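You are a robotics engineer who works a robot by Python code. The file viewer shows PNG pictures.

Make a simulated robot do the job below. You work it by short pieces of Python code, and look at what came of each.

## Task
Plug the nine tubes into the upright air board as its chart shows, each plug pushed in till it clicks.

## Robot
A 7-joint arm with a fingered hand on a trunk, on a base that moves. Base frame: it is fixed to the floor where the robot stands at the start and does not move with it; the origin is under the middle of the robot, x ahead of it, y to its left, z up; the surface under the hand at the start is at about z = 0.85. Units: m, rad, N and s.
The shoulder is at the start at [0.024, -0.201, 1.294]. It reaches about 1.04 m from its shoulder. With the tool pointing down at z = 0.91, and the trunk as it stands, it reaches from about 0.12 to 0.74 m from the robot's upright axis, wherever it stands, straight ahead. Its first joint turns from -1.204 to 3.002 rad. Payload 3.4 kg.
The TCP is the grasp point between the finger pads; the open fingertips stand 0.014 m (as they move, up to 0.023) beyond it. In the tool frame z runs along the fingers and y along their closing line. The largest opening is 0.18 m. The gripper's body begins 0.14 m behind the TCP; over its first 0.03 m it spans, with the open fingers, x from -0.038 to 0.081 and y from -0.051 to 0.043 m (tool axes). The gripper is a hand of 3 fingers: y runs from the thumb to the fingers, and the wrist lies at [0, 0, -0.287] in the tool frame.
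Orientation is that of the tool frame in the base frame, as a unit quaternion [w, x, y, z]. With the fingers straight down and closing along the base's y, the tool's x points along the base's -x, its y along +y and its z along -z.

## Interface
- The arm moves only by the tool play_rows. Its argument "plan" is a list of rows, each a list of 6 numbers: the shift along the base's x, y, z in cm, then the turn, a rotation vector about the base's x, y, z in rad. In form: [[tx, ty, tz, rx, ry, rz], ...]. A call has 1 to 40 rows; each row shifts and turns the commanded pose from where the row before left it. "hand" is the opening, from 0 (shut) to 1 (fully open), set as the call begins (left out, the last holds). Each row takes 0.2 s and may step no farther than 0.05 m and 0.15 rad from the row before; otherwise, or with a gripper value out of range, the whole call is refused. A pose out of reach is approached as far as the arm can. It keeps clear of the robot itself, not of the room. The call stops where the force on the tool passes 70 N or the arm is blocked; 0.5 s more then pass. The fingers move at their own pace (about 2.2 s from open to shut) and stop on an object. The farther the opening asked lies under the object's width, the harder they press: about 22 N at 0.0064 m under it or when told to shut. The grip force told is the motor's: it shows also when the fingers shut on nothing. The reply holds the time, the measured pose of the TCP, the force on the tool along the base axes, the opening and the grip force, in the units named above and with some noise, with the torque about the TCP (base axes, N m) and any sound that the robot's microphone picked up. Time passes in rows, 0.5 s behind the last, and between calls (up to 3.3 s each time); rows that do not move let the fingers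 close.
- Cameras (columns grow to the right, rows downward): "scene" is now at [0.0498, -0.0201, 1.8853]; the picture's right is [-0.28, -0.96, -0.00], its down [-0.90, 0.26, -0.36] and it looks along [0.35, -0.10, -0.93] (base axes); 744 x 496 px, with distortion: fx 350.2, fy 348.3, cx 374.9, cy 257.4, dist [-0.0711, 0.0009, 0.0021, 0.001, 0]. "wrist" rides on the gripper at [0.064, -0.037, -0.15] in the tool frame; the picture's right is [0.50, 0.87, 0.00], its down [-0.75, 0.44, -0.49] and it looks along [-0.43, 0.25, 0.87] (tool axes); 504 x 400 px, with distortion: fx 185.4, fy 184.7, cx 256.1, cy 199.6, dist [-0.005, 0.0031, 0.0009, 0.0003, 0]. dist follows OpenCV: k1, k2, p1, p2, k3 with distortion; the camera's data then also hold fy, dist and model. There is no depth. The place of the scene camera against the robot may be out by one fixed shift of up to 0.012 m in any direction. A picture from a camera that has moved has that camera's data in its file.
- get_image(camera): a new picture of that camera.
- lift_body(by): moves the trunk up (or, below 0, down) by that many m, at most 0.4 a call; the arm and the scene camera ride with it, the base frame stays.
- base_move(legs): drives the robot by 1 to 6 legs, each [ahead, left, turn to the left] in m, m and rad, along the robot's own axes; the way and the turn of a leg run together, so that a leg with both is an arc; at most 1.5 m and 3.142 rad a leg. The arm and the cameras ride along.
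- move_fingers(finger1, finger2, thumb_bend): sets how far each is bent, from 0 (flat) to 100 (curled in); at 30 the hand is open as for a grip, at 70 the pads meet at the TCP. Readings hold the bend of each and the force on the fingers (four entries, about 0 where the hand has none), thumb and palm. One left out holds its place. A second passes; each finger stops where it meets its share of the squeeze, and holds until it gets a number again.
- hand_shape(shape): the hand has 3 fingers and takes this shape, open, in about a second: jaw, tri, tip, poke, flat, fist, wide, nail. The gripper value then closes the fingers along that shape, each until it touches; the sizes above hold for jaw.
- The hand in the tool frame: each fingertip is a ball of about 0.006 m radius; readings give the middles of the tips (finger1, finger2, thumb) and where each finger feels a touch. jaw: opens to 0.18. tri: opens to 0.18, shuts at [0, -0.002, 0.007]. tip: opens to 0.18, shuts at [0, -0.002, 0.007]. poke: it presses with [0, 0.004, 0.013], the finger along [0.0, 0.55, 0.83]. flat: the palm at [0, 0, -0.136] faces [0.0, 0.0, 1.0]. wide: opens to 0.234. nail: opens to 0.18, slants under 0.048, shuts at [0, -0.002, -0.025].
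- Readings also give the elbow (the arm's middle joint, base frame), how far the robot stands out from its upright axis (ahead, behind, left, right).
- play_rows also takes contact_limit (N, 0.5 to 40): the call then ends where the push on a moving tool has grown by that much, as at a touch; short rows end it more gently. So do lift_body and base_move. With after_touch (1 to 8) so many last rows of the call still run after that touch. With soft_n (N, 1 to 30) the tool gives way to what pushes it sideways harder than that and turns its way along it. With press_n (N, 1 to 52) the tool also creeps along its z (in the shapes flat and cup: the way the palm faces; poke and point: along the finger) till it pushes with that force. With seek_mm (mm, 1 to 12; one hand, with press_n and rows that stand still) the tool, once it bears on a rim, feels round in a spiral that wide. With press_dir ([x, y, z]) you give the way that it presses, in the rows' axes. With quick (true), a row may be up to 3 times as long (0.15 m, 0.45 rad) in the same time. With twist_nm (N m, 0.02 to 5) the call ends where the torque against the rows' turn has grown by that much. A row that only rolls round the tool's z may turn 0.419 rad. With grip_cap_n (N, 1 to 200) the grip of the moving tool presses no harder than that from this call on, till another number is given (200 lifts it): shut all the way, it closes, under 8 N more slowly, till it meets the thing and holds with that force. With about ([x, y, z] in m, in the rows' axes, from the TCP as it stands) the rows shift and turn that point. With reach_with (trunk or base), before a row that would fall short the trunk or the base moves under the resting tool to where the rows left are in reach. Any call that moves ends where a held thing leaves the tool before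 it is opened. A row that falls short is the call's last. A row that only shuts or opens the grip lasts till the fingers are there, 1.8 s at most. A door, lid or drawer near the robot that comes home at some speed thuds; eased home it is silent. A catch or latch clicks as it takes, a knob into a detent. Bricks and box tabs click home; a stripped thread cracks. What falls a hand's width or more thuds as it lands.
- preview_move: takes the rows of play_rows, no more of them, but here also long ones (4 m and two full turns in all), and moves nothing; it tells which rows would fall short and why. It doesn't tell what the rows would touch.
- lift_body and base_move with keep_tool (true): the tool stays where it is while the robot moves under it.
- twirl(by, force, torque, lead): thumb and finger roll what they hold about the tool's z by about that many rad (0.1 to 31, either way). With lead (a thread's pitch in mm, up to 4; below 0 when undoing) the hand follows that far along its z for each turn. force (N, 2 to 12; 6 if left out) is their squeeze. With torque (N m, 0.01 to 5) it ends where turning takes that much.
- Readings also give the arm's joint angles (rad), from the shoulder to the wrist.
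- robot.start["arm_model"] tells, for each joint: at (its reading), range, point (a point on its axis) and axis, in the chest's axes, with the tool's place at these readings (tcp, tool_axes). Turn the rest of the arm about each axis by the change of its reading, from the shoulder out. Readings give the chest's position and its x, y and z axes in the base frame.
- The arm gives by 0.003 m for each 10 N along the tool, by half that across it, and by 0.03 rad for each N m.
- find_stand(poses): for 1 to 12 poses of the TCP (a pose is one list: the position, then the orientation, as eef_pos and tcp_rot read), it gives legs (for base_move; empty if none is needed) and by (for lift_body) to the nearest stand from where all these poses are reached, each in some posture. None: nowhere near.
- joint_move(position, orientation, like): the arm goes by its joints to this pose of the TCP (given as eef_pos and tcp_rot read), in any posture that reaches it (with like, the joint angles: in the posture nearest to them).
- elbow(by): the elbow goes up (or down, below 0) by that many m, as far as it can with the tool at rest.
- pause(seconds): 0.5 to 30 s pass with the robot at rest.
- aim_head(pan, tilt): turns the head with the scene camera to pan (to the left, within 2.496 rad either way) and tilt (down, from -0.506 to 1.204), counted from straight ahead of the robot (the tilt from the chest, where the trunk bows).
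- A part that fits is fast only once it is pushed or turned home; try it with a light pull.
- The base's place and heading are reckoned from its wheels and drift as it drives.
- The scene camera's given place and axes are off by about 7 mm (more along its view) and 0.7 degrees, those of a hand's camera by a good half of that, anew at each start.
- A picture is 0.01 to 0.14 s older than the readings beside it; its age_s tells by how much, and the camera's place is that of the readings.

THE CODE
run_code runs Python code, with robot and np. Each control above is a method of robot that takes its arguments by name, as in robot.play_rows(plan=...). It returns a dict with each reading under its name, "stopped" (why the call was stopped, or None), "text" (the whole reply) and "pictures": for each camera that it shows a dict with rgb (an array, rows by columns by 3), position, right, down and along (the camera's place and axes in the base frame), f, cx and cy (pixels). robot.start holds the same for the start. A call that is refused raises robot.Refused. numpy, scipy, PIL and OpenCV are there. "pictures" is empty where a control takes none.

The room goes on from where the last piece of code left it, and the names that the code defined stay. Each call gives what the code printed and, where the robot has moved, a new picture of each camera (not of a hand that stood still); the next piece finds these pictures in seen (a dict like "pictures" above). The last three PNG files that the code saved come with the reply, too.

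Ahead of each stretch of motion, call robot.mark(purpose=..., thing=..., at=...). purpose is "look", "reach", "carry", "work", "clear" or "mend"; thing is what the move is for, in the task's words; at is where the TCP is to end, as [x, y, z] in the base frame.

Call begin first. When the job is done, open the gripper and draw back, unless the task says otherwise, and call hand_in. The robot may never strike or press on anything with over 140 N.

Request:
begin()

```text
The code runs in /workdir/runs/start0.
t: 0.0
eef_pos: [0.5099, 0.1233, 1.3637]
tcp_rot: [-0.001, 0.0, 1.0, 0.001]
ft_force: [-0.2, -0.3, -0.4]
moment: [-0.03, 0.0, -0.02]
finger_gap: 0.1799
grip_force: 0.0
shape: jaw
bend: [30.0, 30.0, 30.0]
finger forces: [0.0, 0.0, 0.0, 0.0, 0.1, 0.1]
fingertips: [[0.0825, 0.0484, 0.0069], [-0.0829, 0.0487, 0.0071], [0.0001, -0.0961, 0.0078]]
joint angles: [2.093, -0.002, -1.251, 1.218, 1.979, -2.009, -0.175]
elbow: [0.3542, -0.1738, 1.4927]
trunk travel left (down, up): [-0.4, 0.142]
robot x, y, heading: [0.0012, 0.0015, -0.003]
stands out: [0.602, 0.255, 0.238, 0.269]
chest position: [0.0089, -0.0026, 1.2927]
chest axes: [[0.9998, 0.0, -0.018], [0.0, 1.0, 0.0014], [0.018, -0.0014, 0.9998]]
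head pan, tilt: [-0.279, 1.201]
at 0 s; pictures: scene, wrist
```

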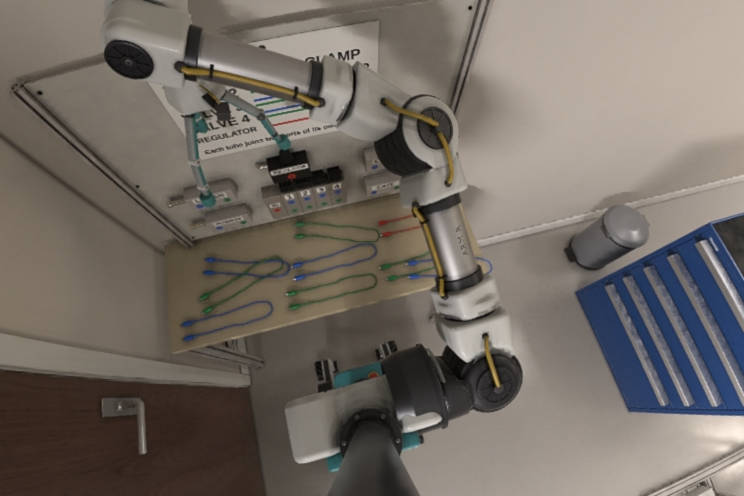

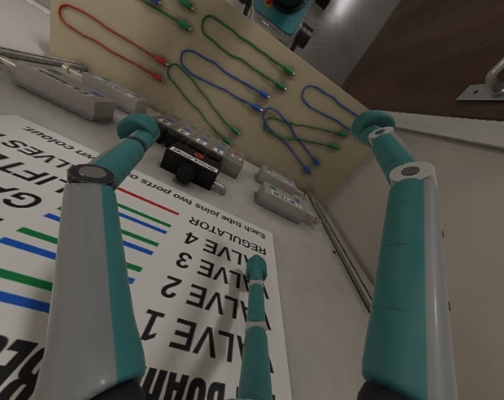

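```python
import numpy as np, cv2, json, os
from PIL import Image
print(os.getcwd())
s=robot.start
print({k:(v if k not in ('pictures','text') else None) for k,v in s.items()})
for c,p in s['pictures'].items():
    print(c,{k:v for k,v in p.items() if k!='rgb'}, p['rgb'].shape)
def save(img,name,box=None,scale=1):
    if isinstance(img,dict): img=img['rgb']
    if box is not None:
        x0,y0,x1,y1=box; img=img[y0:y1,x0:x1]
    if scale!=1: img=cv2.resize(img,None,fx=scale,fy=scale,interpolation=cv2.INTER_CUBIC)
    Image.fromarray(img).save(name)
save(s['pictures']['scene'],'a.png',(140,0,520,370),4)
save(s['pictures']['wrist'],'b.png',None,3)
```

```text
/workdir/runs/start0
{'stopped': None, 'text': None, 't': 0.0, 'eef_pos': [0.5099, 0.1233, 1.3637], 'tcp_rot': [-0.001, 0.0, 1.0, 0.001], 'ft_force': [-0.2, -0.3, -0.4], 'moment': [-0.03, 0.0, -0.02], 'finger_gap': 0.1799, 'grip_force': 0.0, 'shape': 'jaw', 'bend': [30.0, 30.0, 30.0], 'finger forces': [0.0, 0.0, 0.0, 0.0, 0.1, 0.1], 'fingertips': [[0.0825, 0.0484, 0.0069], [-0.0829, 0.0487, 0.0071], [0.0001, -0.0961, 0.0078]], 'joint angles': [2.093, -0.002, -1.251, 1.218, 1.979, -2.009, -0.175], 'elbow': [0.3542, -0.1738, 1.4927], 'trunk travel left (down, up)': [-0.4, 0.142], 'robot x, y, heading': [0.0012, 0.0015, -0.003], 'stands out': [0.602, 0.255, 0.238, 0.269], 'chest position': [0.0089, -0.0026, 1.2927], 'chest axes': [[0.9998, 0.0, -0.018], [0.0, 1.0, 0.0014], [0.018, -0.0014, 0.9998]], 'head pan, tilt': [-0.279, 1.201], 'pictures': None, 'arm_model': {'at': [2.093, -0.00192, -1.25105, 1.21876, 1.9792, -2.00957, -0.17471], 'range': [[-1.15192, 2.96706], [-0.40143, 2.56563], [-2.56563, 2.56563], [0.03491, 2.51327], [-2.86234, 2.86234], [-2.00713, 2.00713], [-3.00197, 3.00197]], 'point': [[0.016, -0.1242, 0.0007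], [0.016, -0.1991, 0.0008], [0.1159, -0.1988, 0.0587], [0.3438, -0.1676, 0.2025], [0.3885, -0.0766, 0.263], [0.4898, 0.1274, 0.3673], [0.4909, 0.1272, 0.3123]], 'axis': [[0.0, -1.0, 0.0014], [0.5015, -0.0013, -0.8652], [0.8652, 0.0026, 0.5015], [-0.4755, -0.3132, 0.822], [0.1489, 0.8923, 0.4261], [0.9846, -0.1739, 0.0201], [0.0201, -0.002, -0.9998]], 'slides': [False, False, False, False, False, False, False], 'tcp': [0.4956, 0.1268, 0.0801], 'tool_axes': [[-0.9998, 0.0, -0.0201], [0.0, 1.0, -0.002], [0.0201, -0.002, -0.9998]]}}
scene {'position': array([ 0.0498, -0.0201,  1.8853]), 'right': array([-2.750e-01, -9.615e-01, -5.000e-04]), 'down': array([-0.8972,  0.2568, -0.3592]), 'along': array([ 0.3455, -0.0983, -0.9333]), 'f': 350.2, 'cx': 374.9, 'cy': 257.4, 'fy': 348.3, 'dist': array([-0.0711,  0.0009,  0.0021,  0.001 ,  0.    ]), 'model': 'radial', 'age_s': 0.031} (496, 744, 3)
wrist {'position': array([0.4468, 0.086 , 1.5139]), 'right': array([-0.4992,  0.8665,  0.0009]), 'down': array([0.7542, 0.434 , 0.4928]), 'along': array([ 0.4266,  0.2467, -0.8701]), 'f': 185.4, 'cx': 256.1, 'cy': 199.6, 'fy': 184.7, 'dist': array([-0.005 ,  0.0031,  0.0009,  0.0003,  0.    ]), 'model': 'radial', 'age_s': 0.045} (400, 504, 3)
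at 0 s; pictures: a.png, b.png
```

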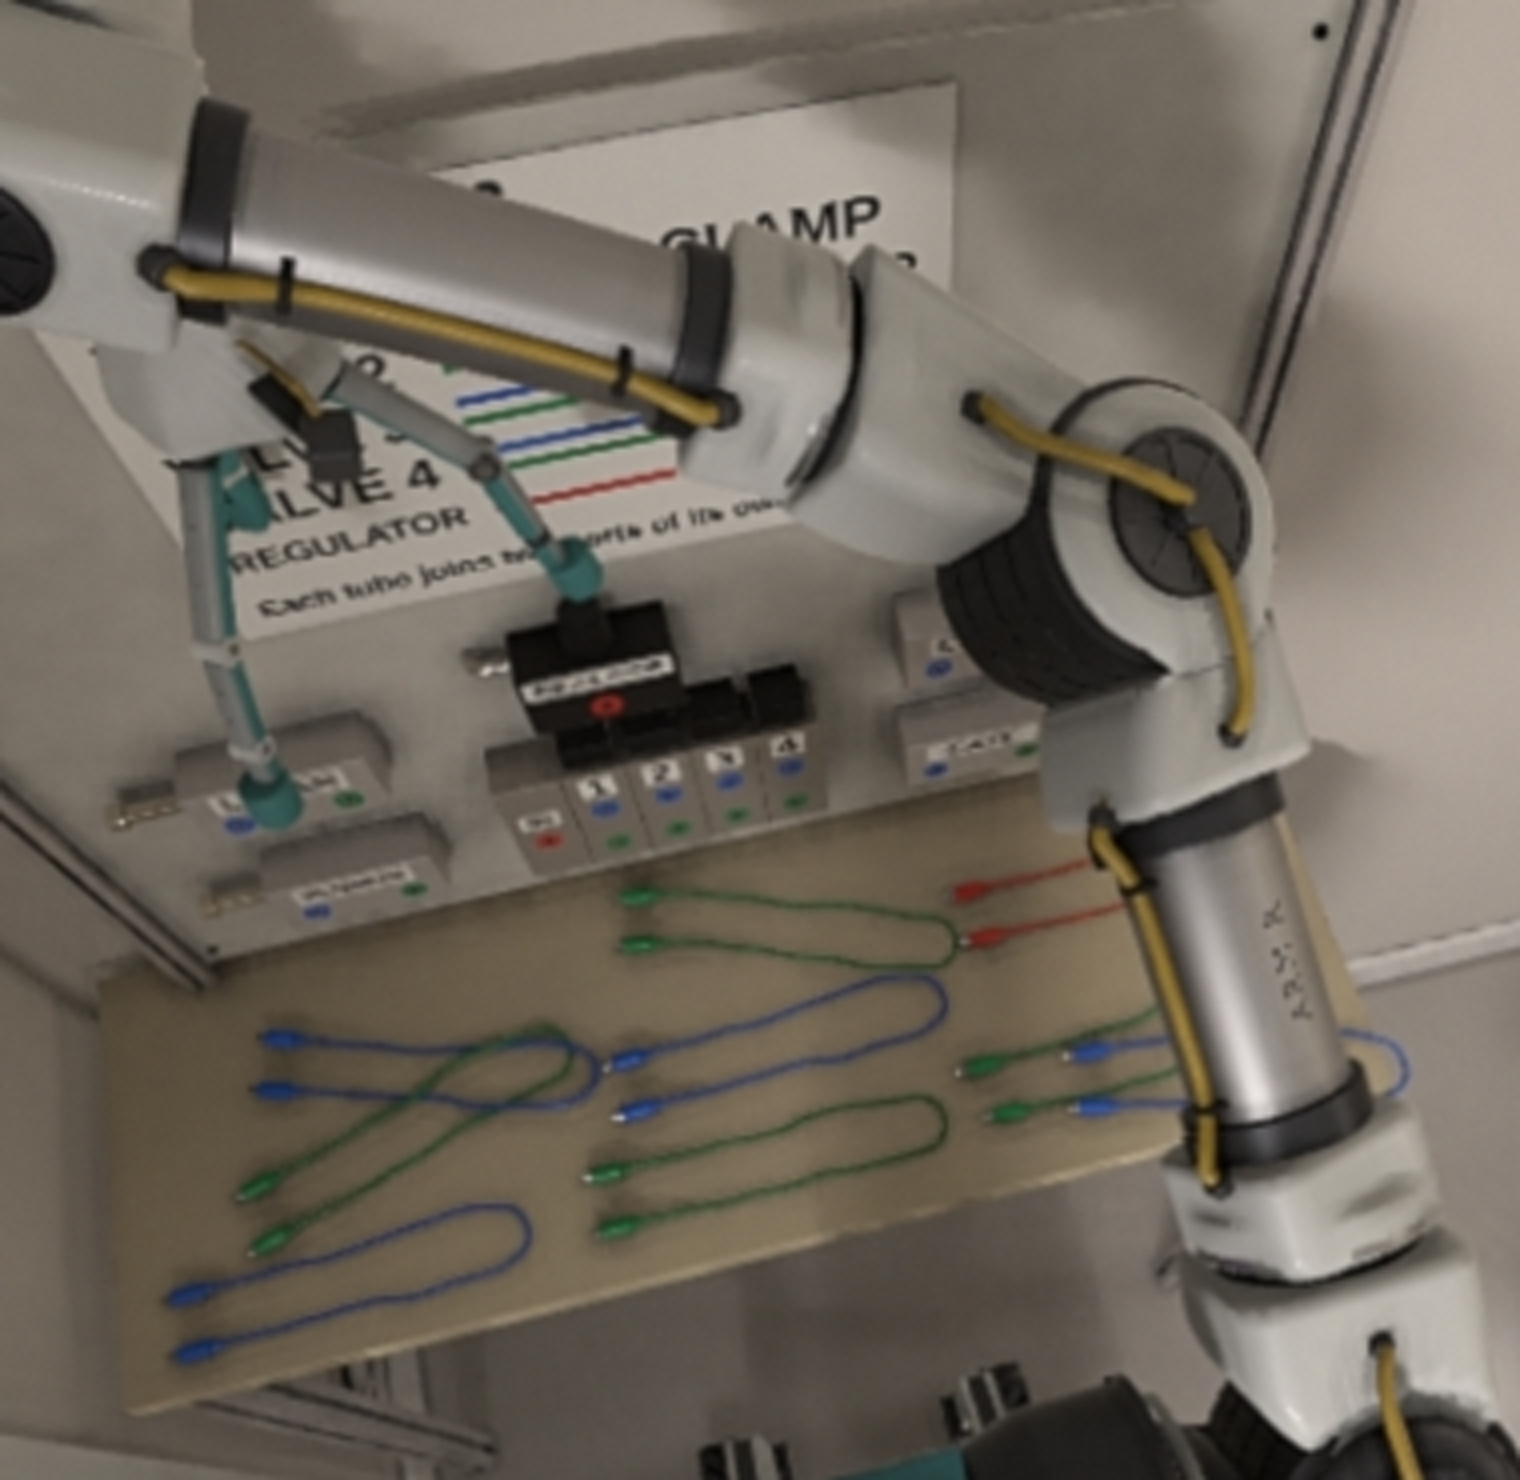

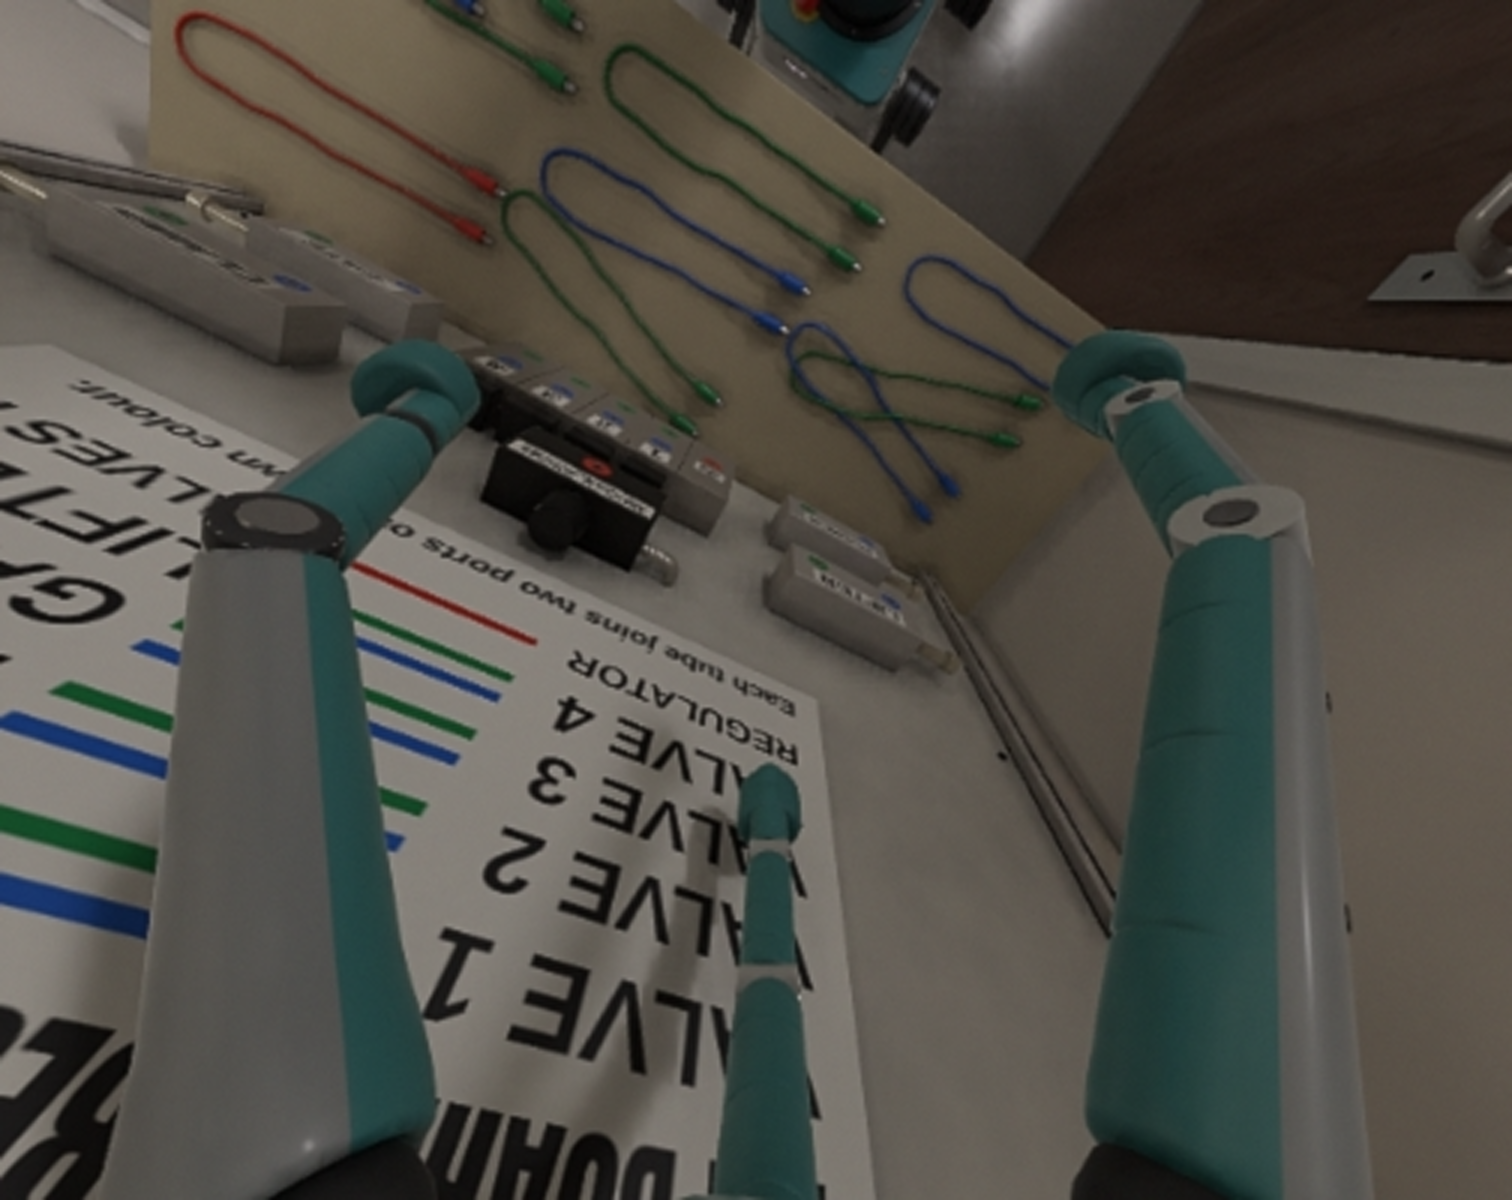

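```python
from scipy.spatial.transform import Rotation as Rot
from scipy.optimize import least_squares
def Kof(p): return np.array([[p['f'],0,p['cx']],[0,p.get('fy',p['f']),p['cy']],[0,0,1.]])
def Rof(p):
    R=np.array([p['right'],p['down'],p['along']],float)
    u,_,v=np.linalg.svd(R); return u@v
def proj(p,X):
    X=np.asarray(X,float); sh=X.shape[:-1]
    Y=(X.reshape(-1,3)-p['position'])@Rof(p).T
    z=np.where(Y[:,2]>1e-3,Y[:,2],np.nan)
    x=Y[:,0]/z;y=Y[:,1]/z;k1,k2,p1,p2,k3=p['dist'];r2=x*x+y*y
    r2=np.where(r2<4.0,r2,np.nan)
    f=1+k1*r2+k2*r2*r2+k3*r2**3
    xd=x*f+2*p1*x*y+p2*(r2+2*x*x);yd=y*f+p1*(r2+2*y*y)+2*p2*x*y
    return np.stack([p['f']*xd+p['cx'],p['fy']*yd+p['cy']],-1).reshape(sh+(2,))
def ray(p,uv):
    uv=np.asarray(uv,float).reshape(-1,1,2)
    n=cv2.undistortPointsIter(uv,Kof(p),np.array(p['dist'],float),None,None,(cv2.TERM_CRITERIA_COUNT|cv2.TERM_CRITERIA_EPS,50,1e-9)).reshape(-1,2)
    d=np.c_[n,np.ones(len(n))]@Rof(p); d/=np.linalg.norm(d,axis=1,keepdims=True)
    return d[0] if len(d)==1 else d
def hit(p,uv,ax,val):
    d=ray(p,uv); o=np.array(p['position'])
    t=(val-o[ax])/d[...,ax]
    return o+d*np.asarray(t)[...,None]
def tri(obs):
    A=np.zeros((3,3));b=np.zeros(3)
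    for p,uv in obs:
        d=ray(p,uv);M=np.eye(3)-np.outer(d,d);A+=M;b+=M@p['position']
    X=np.linalg.solve(A,b)
    return X,[np.round(proj(p,X)-uv,1) for p,uv in obs]
def rect(p,o,eu,ev,w,h,res):
    u=np.arange(int(w/res))*res;v=np.arange(int(h/res))*res
    X=np.array(o)+u[None,:,None]*np.array(eu)+v[:,None,None]*np.array(ev)
    m=np.nan_to_num(proj(p,X),nan=-10).astype(np.float32)
    return cv2.remap(p['rgb'],m[...,0],m[...,1],cv2.INTER_CUBIC)
np.set_printoptions(precision=4,suppress=True,linewidth=150)
S0=s['pictures']['scene'];W0=s['pictures']['wrist']
def sa(x,y): return ((x+.5)/4-.5+140,(y+.5)/4-.5)
def wb(x,y): return ((x+.5)/3-.5,(y+.5)/3-.5)
for n,a,b in [('reg port',(607,706),(597,466)),('IN',(548,840),(712,467)),('red plug1',(970,890),(470,228)),('red plug2',(985,936),(483,181)),('green',(637,896),(682,423)),('green',(637,944),(707,392)),('blue',(280,1040),(921,508)),('blue',(272,1090),(948,484)),('green',(605,1174),(842,258)),('green',(617,1227),(867,210)),('chart corner',(247,640),(817,696)),('redline',(533,501),(537,642)),('lifter blue',(240,825),(890,603)),('lifter green',(347,799),(820,563)),('clamp blue',(938,667),(290,283)),('gate blue',(935,770),(405,287))]:
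    print(n,*tri([(S0,sa(*a)),(W0,wb(*b))]))
```

```text
reg port [0.5922 0.0412 1.1494] [array([ 0.6, -0.7]), array([ 1.2, -0.2])]
IN [0.6013 0.1164 0.9971] [array([ 0.8, -0.5]), array([0.9, 0.2])]
red plug1 [ 0.5456 -0.1886  0.8611] [array([ 0.8, -1.3]), array([ 1.8, -0.2])]
red plug2 [ 0.5028 -0.1888  0.8594] [array([ 0.8, -1.2]), array([ 1.8, -0.1])]
green [0.6105 0.0731 0.8683] [array([ 1.3, -1. ]), array([1.6, 0.1])]
green [0.5669 0.0819 0.8694] [array([ 1.2, -0.8]), array([1.4, 0.2])]
blue [0.5592 0.3692 0.8729] [array([2., 0.]), array([1.2, 1. ])]
blue [0.5193 0.3796 0.8718] [array([2.2, 0. ]), array([1.3, 1.2])]
green [0.3872 0.1425 0.8638] [array([ 1.8, -0.8]), array([1.9, 0.7])]
green [0.3429 0.141  0.8688] [array([ 1.9, -0.8]), array([1.9, 0.8])]
chart corner [0.6255 0.2242 1.2431] [array([0.6, 0.3]), array([0.3, 0.7])]
redline [0.6955 0.0549 1.2201] [array([-0.3,  1.5]), array([-1.7,  1.2])]
lifter blue [0.5974 0.2909 1.1111] [array([0.7, 0.2]), array([0.4, 0.5])]
lifter green [0.5927 0.2185 1.1168] [array([ 0.8, -0. ]), array([0.6, 0.5])]
clamp blue [ 0.5919 -0.1737  1.1103] [array([ 0.4, -1.5]), array([ 2.2, -0.8])]
gate blue [ 0.5939 -0.1729  0.9807] [array([ 0.8, -1.8]), array([ 2.4, -0.7])]
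at 0 s; pictures: none, as the robot has not moved
```

```python
a=rect(S0,[0.635,0.45,1.6],[0,-1,0],[0,0,-1],0.9,0.75,0.001)
b=rect(W0,[0.635,0.45,1.6],[0,-1,0],[0,0,-1],0.9,0.75,0.001)
save(np.hstack([a,b]),'a.png')
a=rect(S0,[0.7,0.55,0.857],[0,-1,0],[-1,0,0],1.15,0.5,0.0008)
b=rect(W0,[0.7,0.55,0.857],[0,-1,0],[-1,0,0],1.15,0.5,0.0008)
save(np.vstack([a,b]),'b.png')
```

```text
at 0 s; pictures: a.png, b.png
```

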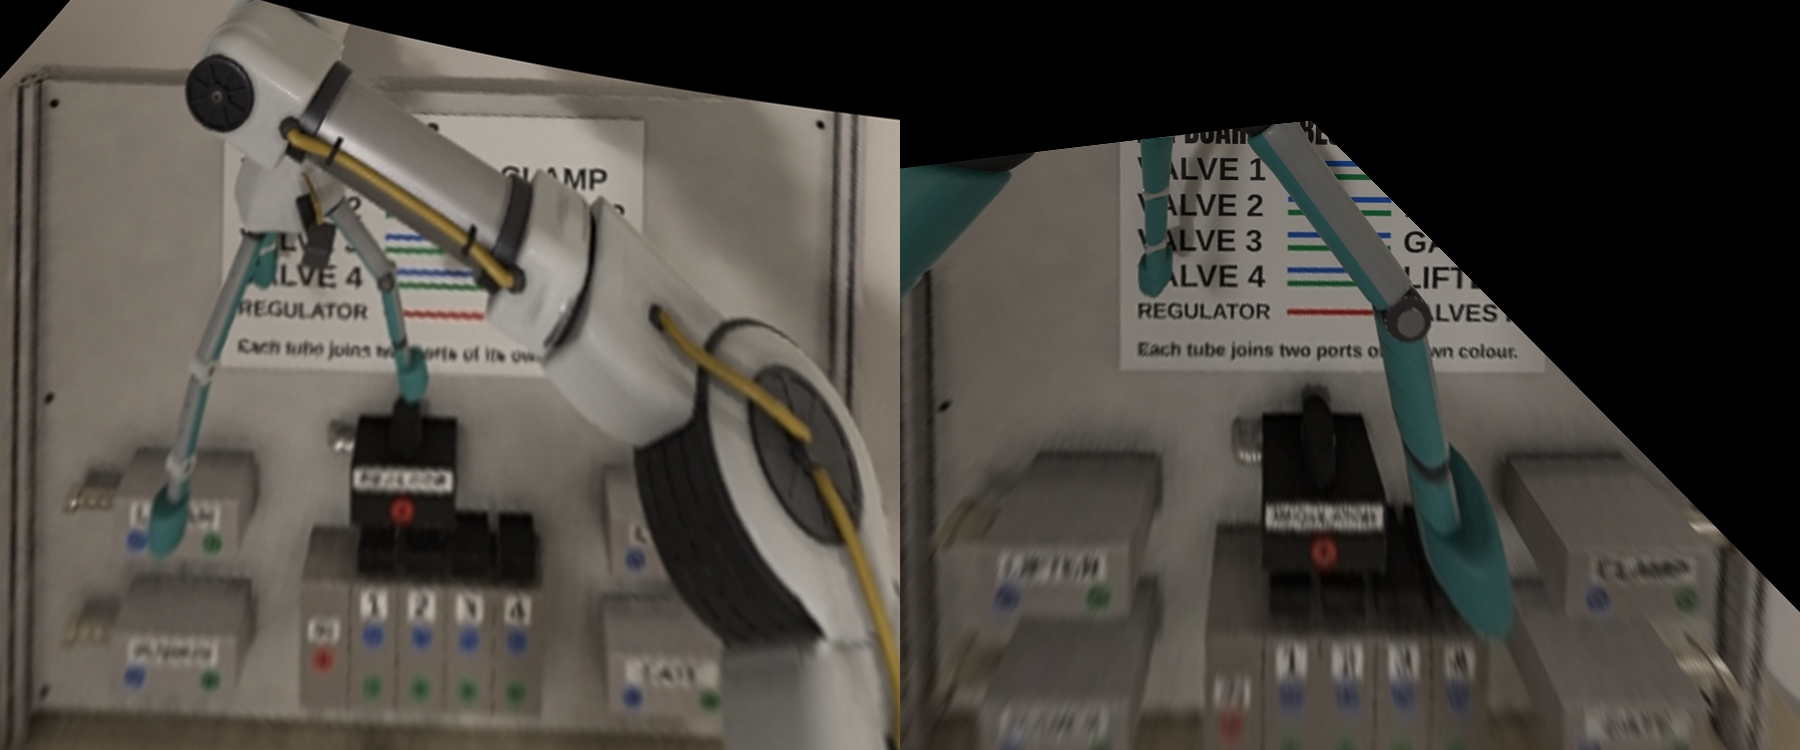

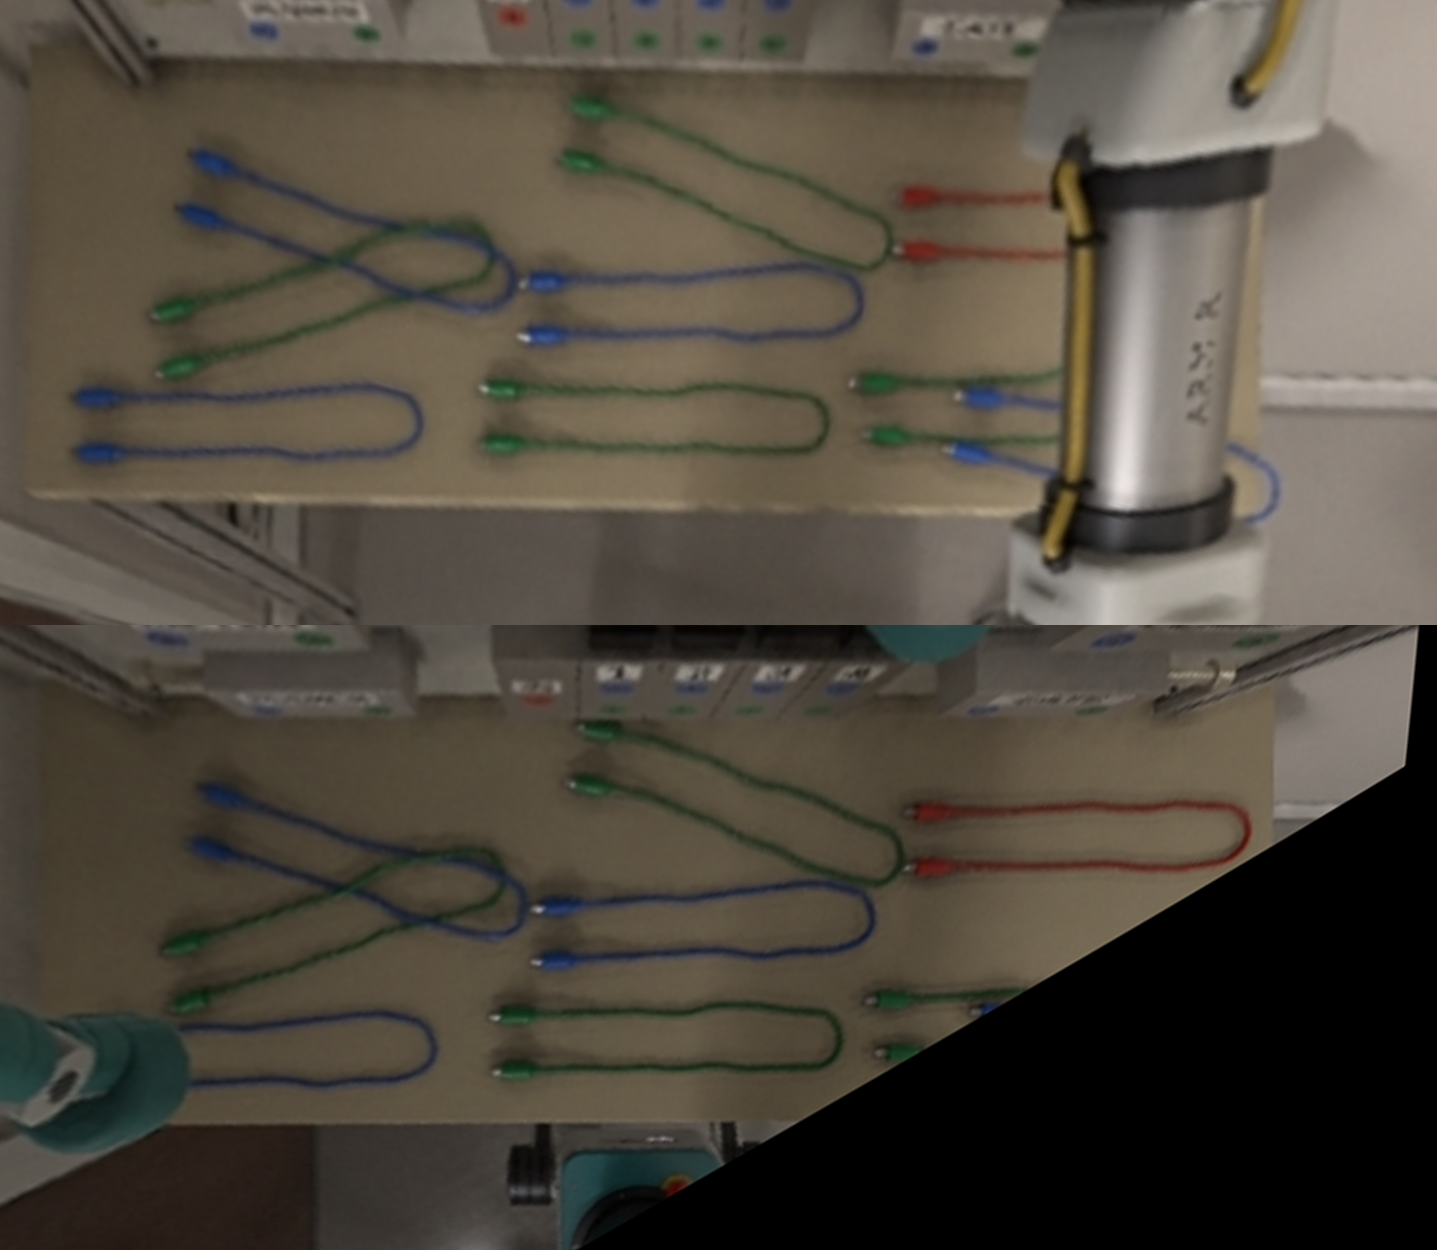

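```python
import time
def q2R(q): return Rot.from_quat([q[1],q[2],q[3],q[0]]).as_matrix()
def R2q(R):
    q=Rot.from_matrix(R).as_quat(); return [float(q[3]),float(q[0]),float(q[1]),float(q[2])]
r=robot.get_image(camera='wrist')
print(r.keys()); print(r['text'])
def shot(cam,n=4):
    ps=[robot.get_image(camera=cam)['pictures'][cam] for i in range(n)]
    p=dict(ps[-1]); p['rgb']=np.clip(np.mean([q['rgb'].astype(float) for q in ps],0)+.5,0,255).astype(np.uint8)
    for k in ('position','right','down','along'): p[k]=np.mean([q[k] for q in ps],0)
    p['sd']=np.std([q['position'] for q in ps],0)
    return p
t=time.time();S0=shot('scene',6);W0=shot('wrist',6);print(time.time()-t,S0['sd'],W0['sd'])
P=np.array(s['eef_pos']);R=q2R(s['tcp_rot'])
tips=P+np.array(s['fingertips'])@R.T
def view(p,box,scale,pts=(),gain=1.0,grid=0):
    x0,y0,x1,y1=box
    im=cv2.resize(p['rgb'][y0:y1,x0:x1],None,fx=scale,fy=scale,interpolation=cv2.INTER_CUBIC)
    im=np.clip(im.astype(float)*gain,0,255).astype(np.uint8)
    for X in pts:
        uv=proj(p,X) if len(X)==3 else np.array(X,float)
        if np.isfinite(uv).all():
            c=((uv-[x0,y0]+.5)*scale-.5)
            cv2.drawMarker(im,(int(round(c[0])),int(round(c[1]))),(255,255,0),cv2.MARKER_CROSS,9,1)
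    if grid:
        for x in range((x0+grid-1)//grid*grid,x1,grid):
            c=int((x-x0+.5)*scale);cv2.line(im,(c,0),(c,6),(255,255,0),1);cv2.putText(im,str(x),(c-12,18),0,0.38,(255,255,0),1)
        for y in range((y0+grid-1)//grid*grid,y1,grid):
            c=int((y-y0+.5)*scale);cv2.line(im,(0,c),(6,c),(255,255,0),1);cv2.putText(im,str(y),(8,c+4),0,0.38,(255,255,0),1)
    return im
save(view(S0,(160,60,320,220),6,tips,1.3),'a.png')
save(view(W0,(80,80,430,300),4,tips,1.6),'b.png')
```

```text
dict_keys(['stopped', 'text', 'taken', 'pictures'])
taken
9.77944016456604 [0. 0. 0.] [0. 0. 0.]
at 0 s; pictures: a.png, b.png
```

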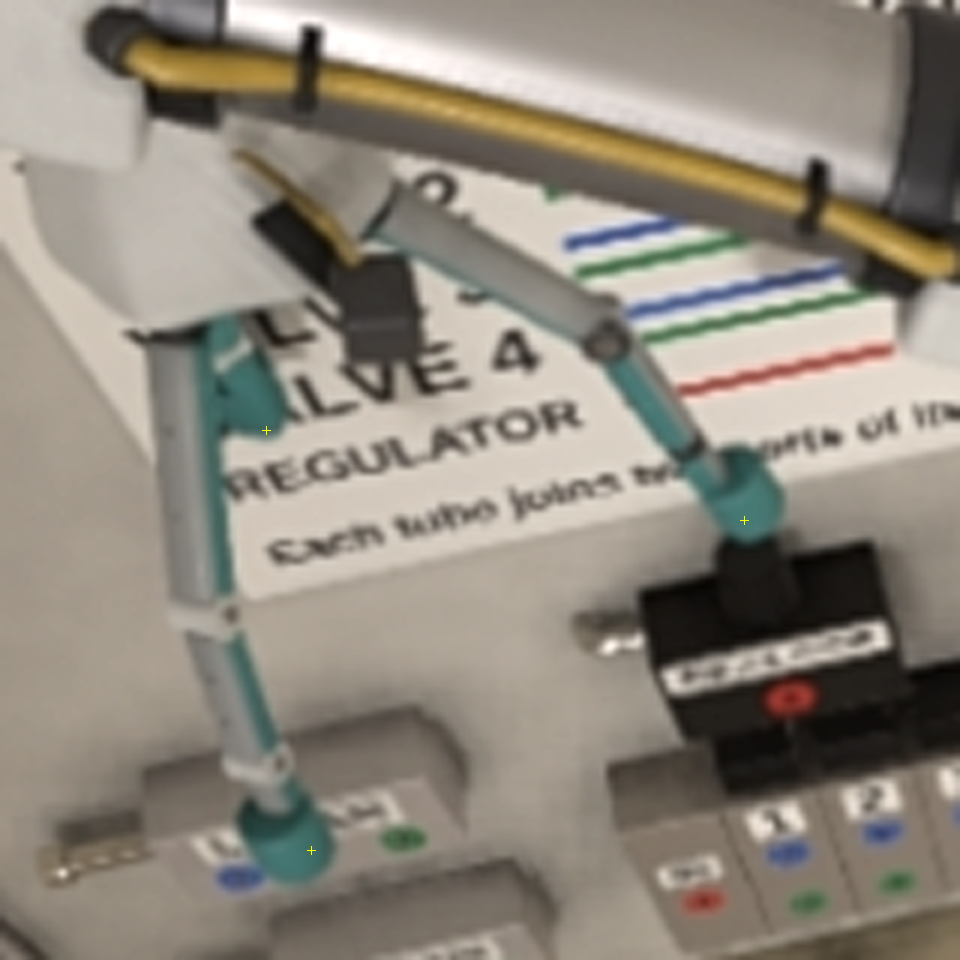

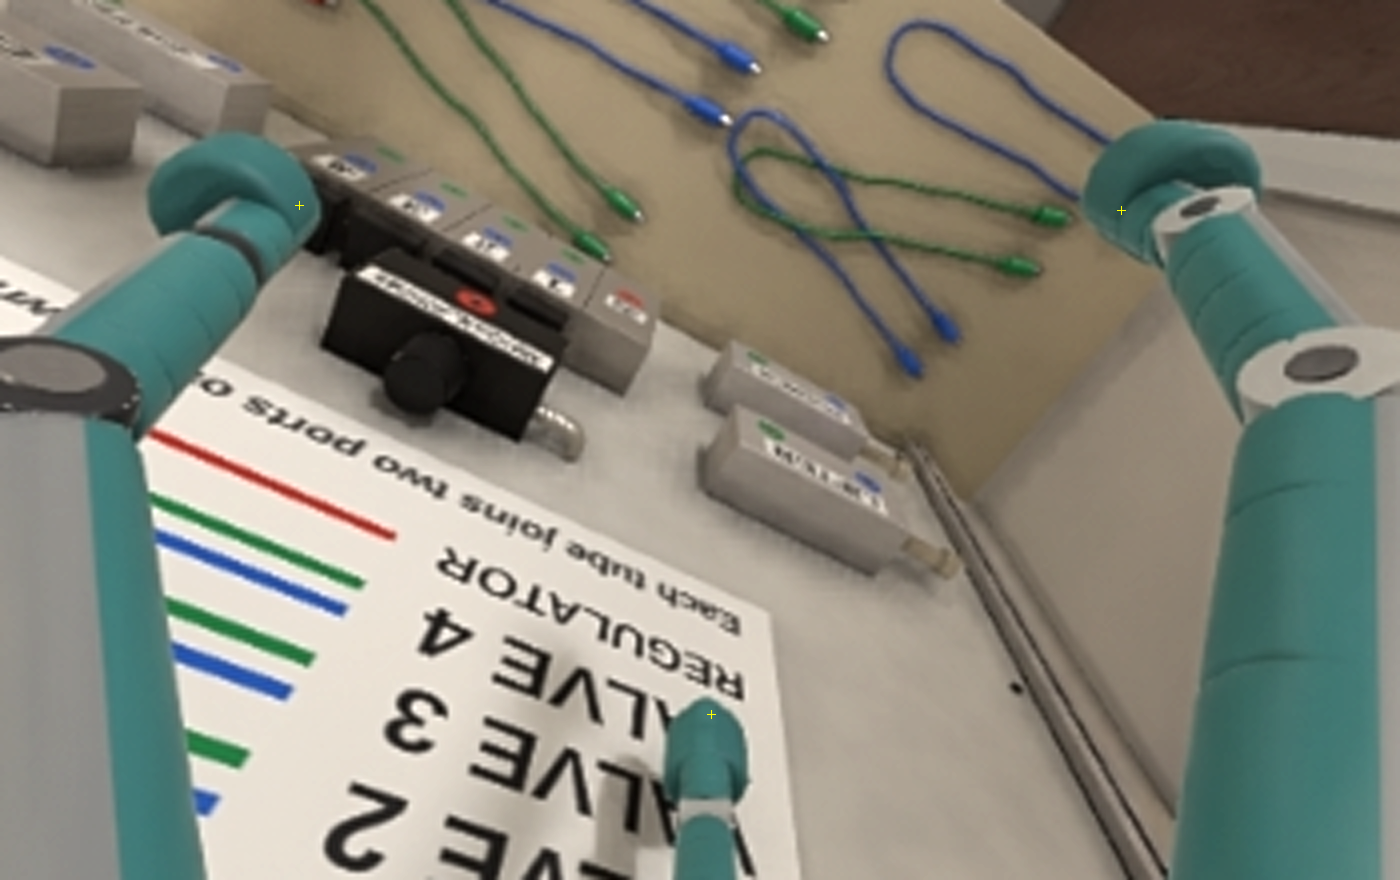

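```python
AM=s['arm_model']; q0=np.array(AM['at']); QR=np.array(AM['range'])
APT=np.array(AM['point']);AAX=np.array(AM['axis']);AAX/=np.linalg.norm(AAX,axis=1,keepdims=True)
def fk(q,st,pts=False):
    R=np.eye(3);t=np.zeros(3);J=[]
    for i in range(7):
        J.append(R@APT[i]+t)
        Ri=Rot.from_rotvec(AAX[i]*(q[i]-q0[i])).as_matrix()
        t=t+R@(APT[i]-Ri@APT[i]);R=R@Ri
    C=np.array(st['chest axes']).T;c=np.array(st['chest position'])
    P=c+C@(R@np.array(AM['tcp'])+t);RR=C@R@np.array(AM['tool_axes']).T
    return (P,RR,c+np.array(J)@C.T) if pts else (P,RR)
print(fk(q0,s,True))
def ik(P,R,st,qi,w=0.02):
    def f(q):
        p,r=fk(q,st);return np.r_[(p-P)*10,Rot.from_matrix(r@R.T).as_rotvec()*3,w*(q-qi)]
    o=least_squares(f,np.clip(qi,QR[:,0]+.03,QR[:,1]-.03),bounds=(QR[:,0]+.02,QR[:,1]-.02))
    return o.x,np.linalg.norm(o.fun[:6])
def Rz(a): return Rot.from_rotvec([0,0,a]).as_matrix()
def Ry(a): return Rot.from_rotvec([0,a,0]).as_matrix()
def Rx(a): return Rot.from_rotvec([a,0,0]).as_matrix()
RD=np.array([[-1,0,0],[0,1,0],[0,0,-1.]])
d=np.deg2rad
def Rg(yaw,beta=35,roll=12,spin=0):
    # plug points along yaw (deg, 0 = +x); hand leans back by beta, and to the fingers' side by roll
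    return Rz(d(yaw))@Ry(-d(beta))@Rz(d(spin))@Rx(-d(roll))@RD
print(Rg(0))
for spin in (0,180):
  for P,yaw in [((.57,.025,.97),0),((.57,.29,1.11),0),((.57,-.245,.98),0),((.39,.14,.87),90),((.38,.47,.87),90),((.35,-.23,.87),90),((.56,.08,.87),70)]:
    q,e=ik(np.array(P),Rg(yaw,spin=spin),s,np.array([.5,.5,-.3,1.3,0,0,0.]))
    print(spin,P,yaw,q.round(2),round(e,3),fk(q,s,True)[2][3].round(2))
```

```text
(array([0.5058, 0.1241, 1.364 ]), array([[-1.    , -0.    ,  0.0021],
       [ 0.    ,  1.    , -0.0006],
       [-0.0021, -0.0006, -1.    ]]), array([[ 0.0249, -0.1268,  1.2929],
       [ 0.0249, -0.2017,  1.2929],
       [ 0.1258, -0.2015,  1.349 ],
       [ 0.3563, -0.1705,  1.4887],
       [ 0.4021, -0.0796,  1.5485],
       [ 0.5052,  0.1243,  1.6513],
       [ 0.5053,  0.1242,  1.5963]]))
[[-0.8192  0.1193  0.561 ]
 [ 0.      0.9781 -0.2079]
 [-0.5736 -0.1703 -0.8013]]
0 (0.57, 0.025, 0.97) 0 [ 0.48 -0.18 -0.83  1.82 -0.4  -1.99 -0.87] 0.001 [ 0.21 -0.11  0.97]
0 (0.57, 0.29, 1.11) 0 [ 1.72 -0.38 -1.65  1.33  1.15 -1.75  0.17] 0.092 [ 0.37 -0.03  1.34]
0 (0.57, -0.245, 0.98) 0 [ 0.63  0.79 -0.87  2.29  0.38 -1.82 -0.52] 0.0 [ 0.21 -0.46  1.07]
0 (0.39, 0.14, 0.87) 90 [ 0.56  0.46 -0.95  2.04 -2.34  1.28  1.2 ] 0.001 [ 0.23 -0.35  1.  ]
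0 (0.38, 0.47, 0.87) 90 [ 0.92 -0.31 -1.64  1.47  0.56 -1.11 -1.23] 0.0 [ 0.3  -0.06  1.07]
0 (0.35, -0.23, 0.87) 90 [ 0.05  1.58 -0.74  2.07 -1.21  0.53  0.12] 0.001 [ 0.05 -0.59  1.28]
0 (0.56, 0.08, 0.87) 70 [ 0.88  0.56 -1.38  2.01  0.62 -1.07 -1.28] 0.0 [ 0.29 -0.38  1.08]
180 (0.57, 0.025, 0.97) 0 [ 0.27 -0.38 -0.42  2.05 -0.29 -1.77  1.79] 0.0 [ 0.14 -0.05  0.96]
180 (0.57, 0.29, 1.11) 0 [ 0.97 -0.38 -1.01  1.58  0.21 -1.89  2.72] 0.001 [ 0.32 -0.03  1.11]
180 (0.57, -0.245, 0.98) 0 [ 0.38 -0.05  0.15  2.22  0.21 -1.99  1.5 ] 0.001 [ 0.19 -0.19  0.94]
180 (0.39, 0.14, 0.87) 90 [ 0.51  0.27 -0.84  2.03  1.09 -1.63  1.15] 0.0 [ 0.22 -0.28  0.97]
180 (0.38, 0.47, 0.87) 90 [ 0.9  -0.38 -1.31  1.19  1.09 -1.2   1.31] 0.001 [ 0.3  -0.03  1.08]
180 (0.35, -0.23, 0.87) 90 [ 0.23  1.21 -0.48  2.15  1.76 -1.36  0.57] 0.0 [ 0.09 -0.56  1.15]
180 (0.56, 0.08, 0.87) 70 [ 0.53  0.07 -0.47  1.69  0.87 -1.72  1.03] 0.0 [ 0.24 -0.21  0.97]
at 0 s; pictures: none, as the robot has not moved
```

```python
save(rect(S0,[0.9,1.0,0.0],[0,-1,0],[-1,0,0],2.2,1.8,0.002),'a.png')
import copy
def stand(dx,dy,dz=0):
    st={'chest axes':s['chest axes'],'chest position':list(np.array(s['chest position'])+[dx,dy,dz])};return st
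poses=[((.57,.025,.97),0),((.57,.29,1.11),0),((.57,.04,1.15),0),((.57,-.245,.98),0),((.57,-.245,1.11),0),((.39,.14,.87),90),((.34,.47,.87),90),((.56,.38,.87),80),((.34,-.23,.87),90),((.54,-.19,.87),90),((.56,.08,.87),70)]
for dx,dy,dz in [(-.15,.15,0),(-.2,.2,0),(-.15,.2,.1),(-.1,.2,.1)]:
  st=stand(dx,dy,dz);print(dx,dy,dz)
  for P,yaw in poses:
    q,e=ik(np.array(P),Rg(yaw),st,np.array([.9,.6,-.8,1.4,0.5,-1.2,-0.5]))
    print('  ',P,yaw,q.round(2),round(e,3),fk(q,st,True)[2][3].round(2))
```

```text
-0.15 0.15 0
   (0.57, 0.025, 0.97) 0 [ 0.96  0.4  -1.08  1.7   0.38 -1.69 -0.54] 0.0 [ 0.18 -0.18  1.09]
   (0.57, 0.29, 1.11) 0 [ 1.31 -0.22 -1.15  1.18  0.44 -1.85 -0.44] 0.0 [0.23 0.06 1.2 ]
   (0.57, 0.04, 1.15) 0 [ 1.24  0.34 -0.99  1.73  0.59 -1.96 -0.59] 0.0 [ 0.23 -0.15  1.18]
   (0.57, -0.245, 0.98) 0 [ 0.86  0.89 -0.88  1.75  0.61 -1.39 -0.82] 0.0 [ 0.08 -0.33  1.13]
   (0.57, -0.245, 1.11) 0 [ 1.06  0.88 -0.8   1.79  0.74 -1.62 -0.9 ] 0.0 [ 0.11 -0.33  1.18]
   (0.39, 0.14, 0.87) 90 [ 0.78  0.77 -1.13  2.04  1.08 -1.02 -1.98] 0.0 [ 0.09 -0.3   1.09]
   (0.34, 0.47, 0.87) 90 [ 0.95  0.06 -1.49  1.69  0.71 -1.07 -1.46] 0.0 [ 0.19 -0.04  1.07]
   (0.56, 0.38, 0.87) 80 [ 1.03  0.   -1.2   1.14  0.93 -0.99 -1.89] 0.001 [ 0.21 -0.02  1.1 ]
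   (0.34, -0.23, 0.87) 90 [ 0.06  0.89  0.11  1.81  1.48 -1.53 -2.89] 0.001 [-0.08 -0.35  1.05]
   (0.54, -0.19, 0.87) 90 [ 0.89  0.78 -0.7   1.14  1.56 -1.35 -2.98] 0.051 [ 0.11 -0.31  1.13]
   (0.56, 0.08, 0.87) 70 [ 0.88  0.6  -1.04  1.61  1.04 -1.01 -1.91] 0.0 [ 0.14 -0.25  1.09]
-0.2 0.2 0
   (0.57, 0.025, 0.97) 0 [ 1.    0.43 -1.05  1.55  0.42 -1.56 -0.65] 0.0 [ 0.13 -0.14  1.11]
   (0.57, 0.29, 1.11) 0 [ 1.33 -0.15 -1.13  1.1   0.46 -1.75 -0.54] 0.0 [0.19 0.08 1.21]
   (0.57, 0.04, 1.15) 0 [ 1.27  0.38 -0.98  1.57  0.6  -1.82 -0.71] 0.0 [ 0.18 -0.12  1.2 ]
   (0.57, -0.245, 0.98) 0 [ 0.94  0.83 -0.87  1.5   0.65 -1.28 -0.99] 0.0 [ 0.06 -0.27  1.14]
   (0.57, -0.245, 1.11) 0 [ 1.13  0.82 -0.81  1.53  0.75 -1.51 -1.06] 0.0 [ 0.08 -0.27  1.19]
   (0.39, 0.14, 0.87) 90 [ 0.75  0.75 -0.97  1.88  1.22 -1.09 -2.2 ] 0.001 [ 0.04 -0.25  1.08]
   (0.34, 0.47, 0.87) 90 [ 0.96  0.15 -1.41  1.67  0.81 -1.05 -1.61] 0.0 [ 0.14 -0.03  1.07]
   (0.56, 0.38, 0.87) 80 [ 1.06 -0.01 -1.08  0.96  1.02 -1.   -2.12] 0.001 [0.16 0.03 1.11]
   (0.34, -0.23, 0.87) 90 [ 0.3   0.99 -0.12  1.55  1.57 -1.47 -2.98] 0.074 [-0.08 -0.32  1.1 ]
   (0.54, -0.19, 0.87) 90 [ 1.02  0.76 -0.82  0.99  1.57 -1.3  -2.98] 0.436 [ 0.08 -0.25  1.15]
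   (0.56, 0.08, 0.87) 70 [ 0.9   0.54 -0.91  1.37  1.13 -1.06 -2.16] 0.001 [ 0.1  -0.18  1.09]
-0.15 0.2 0.1
   (0.57, 0.025, 0.97) 0 [ 0.81  0.48 -1.09  1.62  0.29 -1.47 -0.55] 0.0 [ 0.14 -0.16  1.16]
   (0.57, 0.29, 1.11) 0 [ 1.12 -0.07 -1.19  1.32  0.35 -1.77 -0.42] 0.0 [0.22 0.06 1.23]
   (0.57, 0.04, 1.15) 0 [ 1.06  0.47 -1.01  1.79  0.5  -1.79 -0.59] 0.0 [ 0.19 -0.15  1.23]
   (0.57, -0.245, 0.98) 0 [ 0.73  0.91 -0.91  1.59  0.55 -1.13 -0.84] 0.0 [ 0.06 -0.29  1.21]
   (0.57, -0.245, 1.11) 0 [ 0.88  0.96 -0.83  1.72  0.69 -1.37 -0.92] 0.0 [ 0.07 -0.3   1.25]
   (0.39, 0.14, 0.87) 90 [ 0.68  0.81 -1.18  1.87  1.1  -0.83 -2.18] 0.001 [ 0.06 -0.26  1.17]
   (0.34, 0.47, 0.87) 90 [ 0.85  0.17 -1.57  1.62  0.63 -0.88 -1.52] 0.0 [ 0.16 -0.04  1.13]
   (0.56, 0.38, 0.87) 80 [ 0.92  0.04 -1.22  1.03  0.96 -0.83 -2.04] 0.001 [0.19 0.01 1.16]
   (0.34, -0.23, 0.87) 90 [ 0.08  1.06 -0.22  1.63  1.57 -1.19 -2.98] 0.294 [-0.08 -0.33  1.2 ]
   (0.54, -0.19, 0.87) 90 [ 0.83  0.81 -0.85  1.1   1.57 -1.14 -2.98] 0.497 [ 0.09 -0.27  1.21]
   (0.56, 0.08, 0.87) 70 [ 0.77  0.6  -1.03  1.42  1.09 -0.85 -2.13] 0.001 [ 0.12 -0.2   1.16]
-0.1 0.2 0.1
   (0.57, 0.025, 0.97) 0 [ 0.74  0.55 -1.1   1.8   0.25 -1.55 -0.49] 0.0 [ 0.16 -0.18  1.15]
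   (0.57, 0.29, 1.11) 0 [ 1.06 -0.03 -1.2   1.52  0.32 -1.9  -0.36] 0.0 [0.26 0.04 1.21]
   (0.57, 0.04, 1.15) 0 [ 1.01  0.52 -1.01  1.97  0.5  -1.89 -0.52] 0.0 [ 0.22 -0.17  1.22]
   (0.57, -0.245, 0.98) 0 [ 0.63  1.03 -0.9   1.77  0.53 -1.13 -0.74] 0.0 [ 0.07 -0.32  1.22]
   (0.57, -0.245, 1.11) 0 [ 0.79  1.08 -0.8   1.91  0.71 -1.37 -0.82] 0.0 [ 0.08 -0.33  1.27]
   (0.39, 0.14, 0.87) 90 [ 0.69  0.91 -1.31  2.02  0.99 -0.74 -2.03] 0.001 [ 0.09 -0.29  1.19]
   (0.34, 0.47, 0.87) 90 [ 0.81  0.2  -1.62  1.74  0.52 -0.93 -1.39] 0.0 [ 0.2  -0.05  1.12]
   (0.56, 0.38, 0.87) 80 [ 0.9   0.17 -1.34  1.29  0.86 -0.83 -1.81] 0.001 [ 0.23 -0.03  1.15]
   (0.34, -0.23, 0.87) 90 [-0.17  1.07 -0.02  1.75  1.57 -1.17 -2.98] 0.281 [-0.08 -0.34  1.21]
   (0.54, -0.19, 0.87) 90 [ 0.69  0.89 -0.73  1.25  1.57 -1.16 -2.98] 0.355 [ 0.11 -0.29  1.2 ]
   (0.56, 0.08, 0.87) 70 [ 0.74  0.73 -1.14  1.62  1.02 -0.79 -1.95] 0.001 [ 0.14 -0.24  1.17]
at 0 s; pictures: a.png
```

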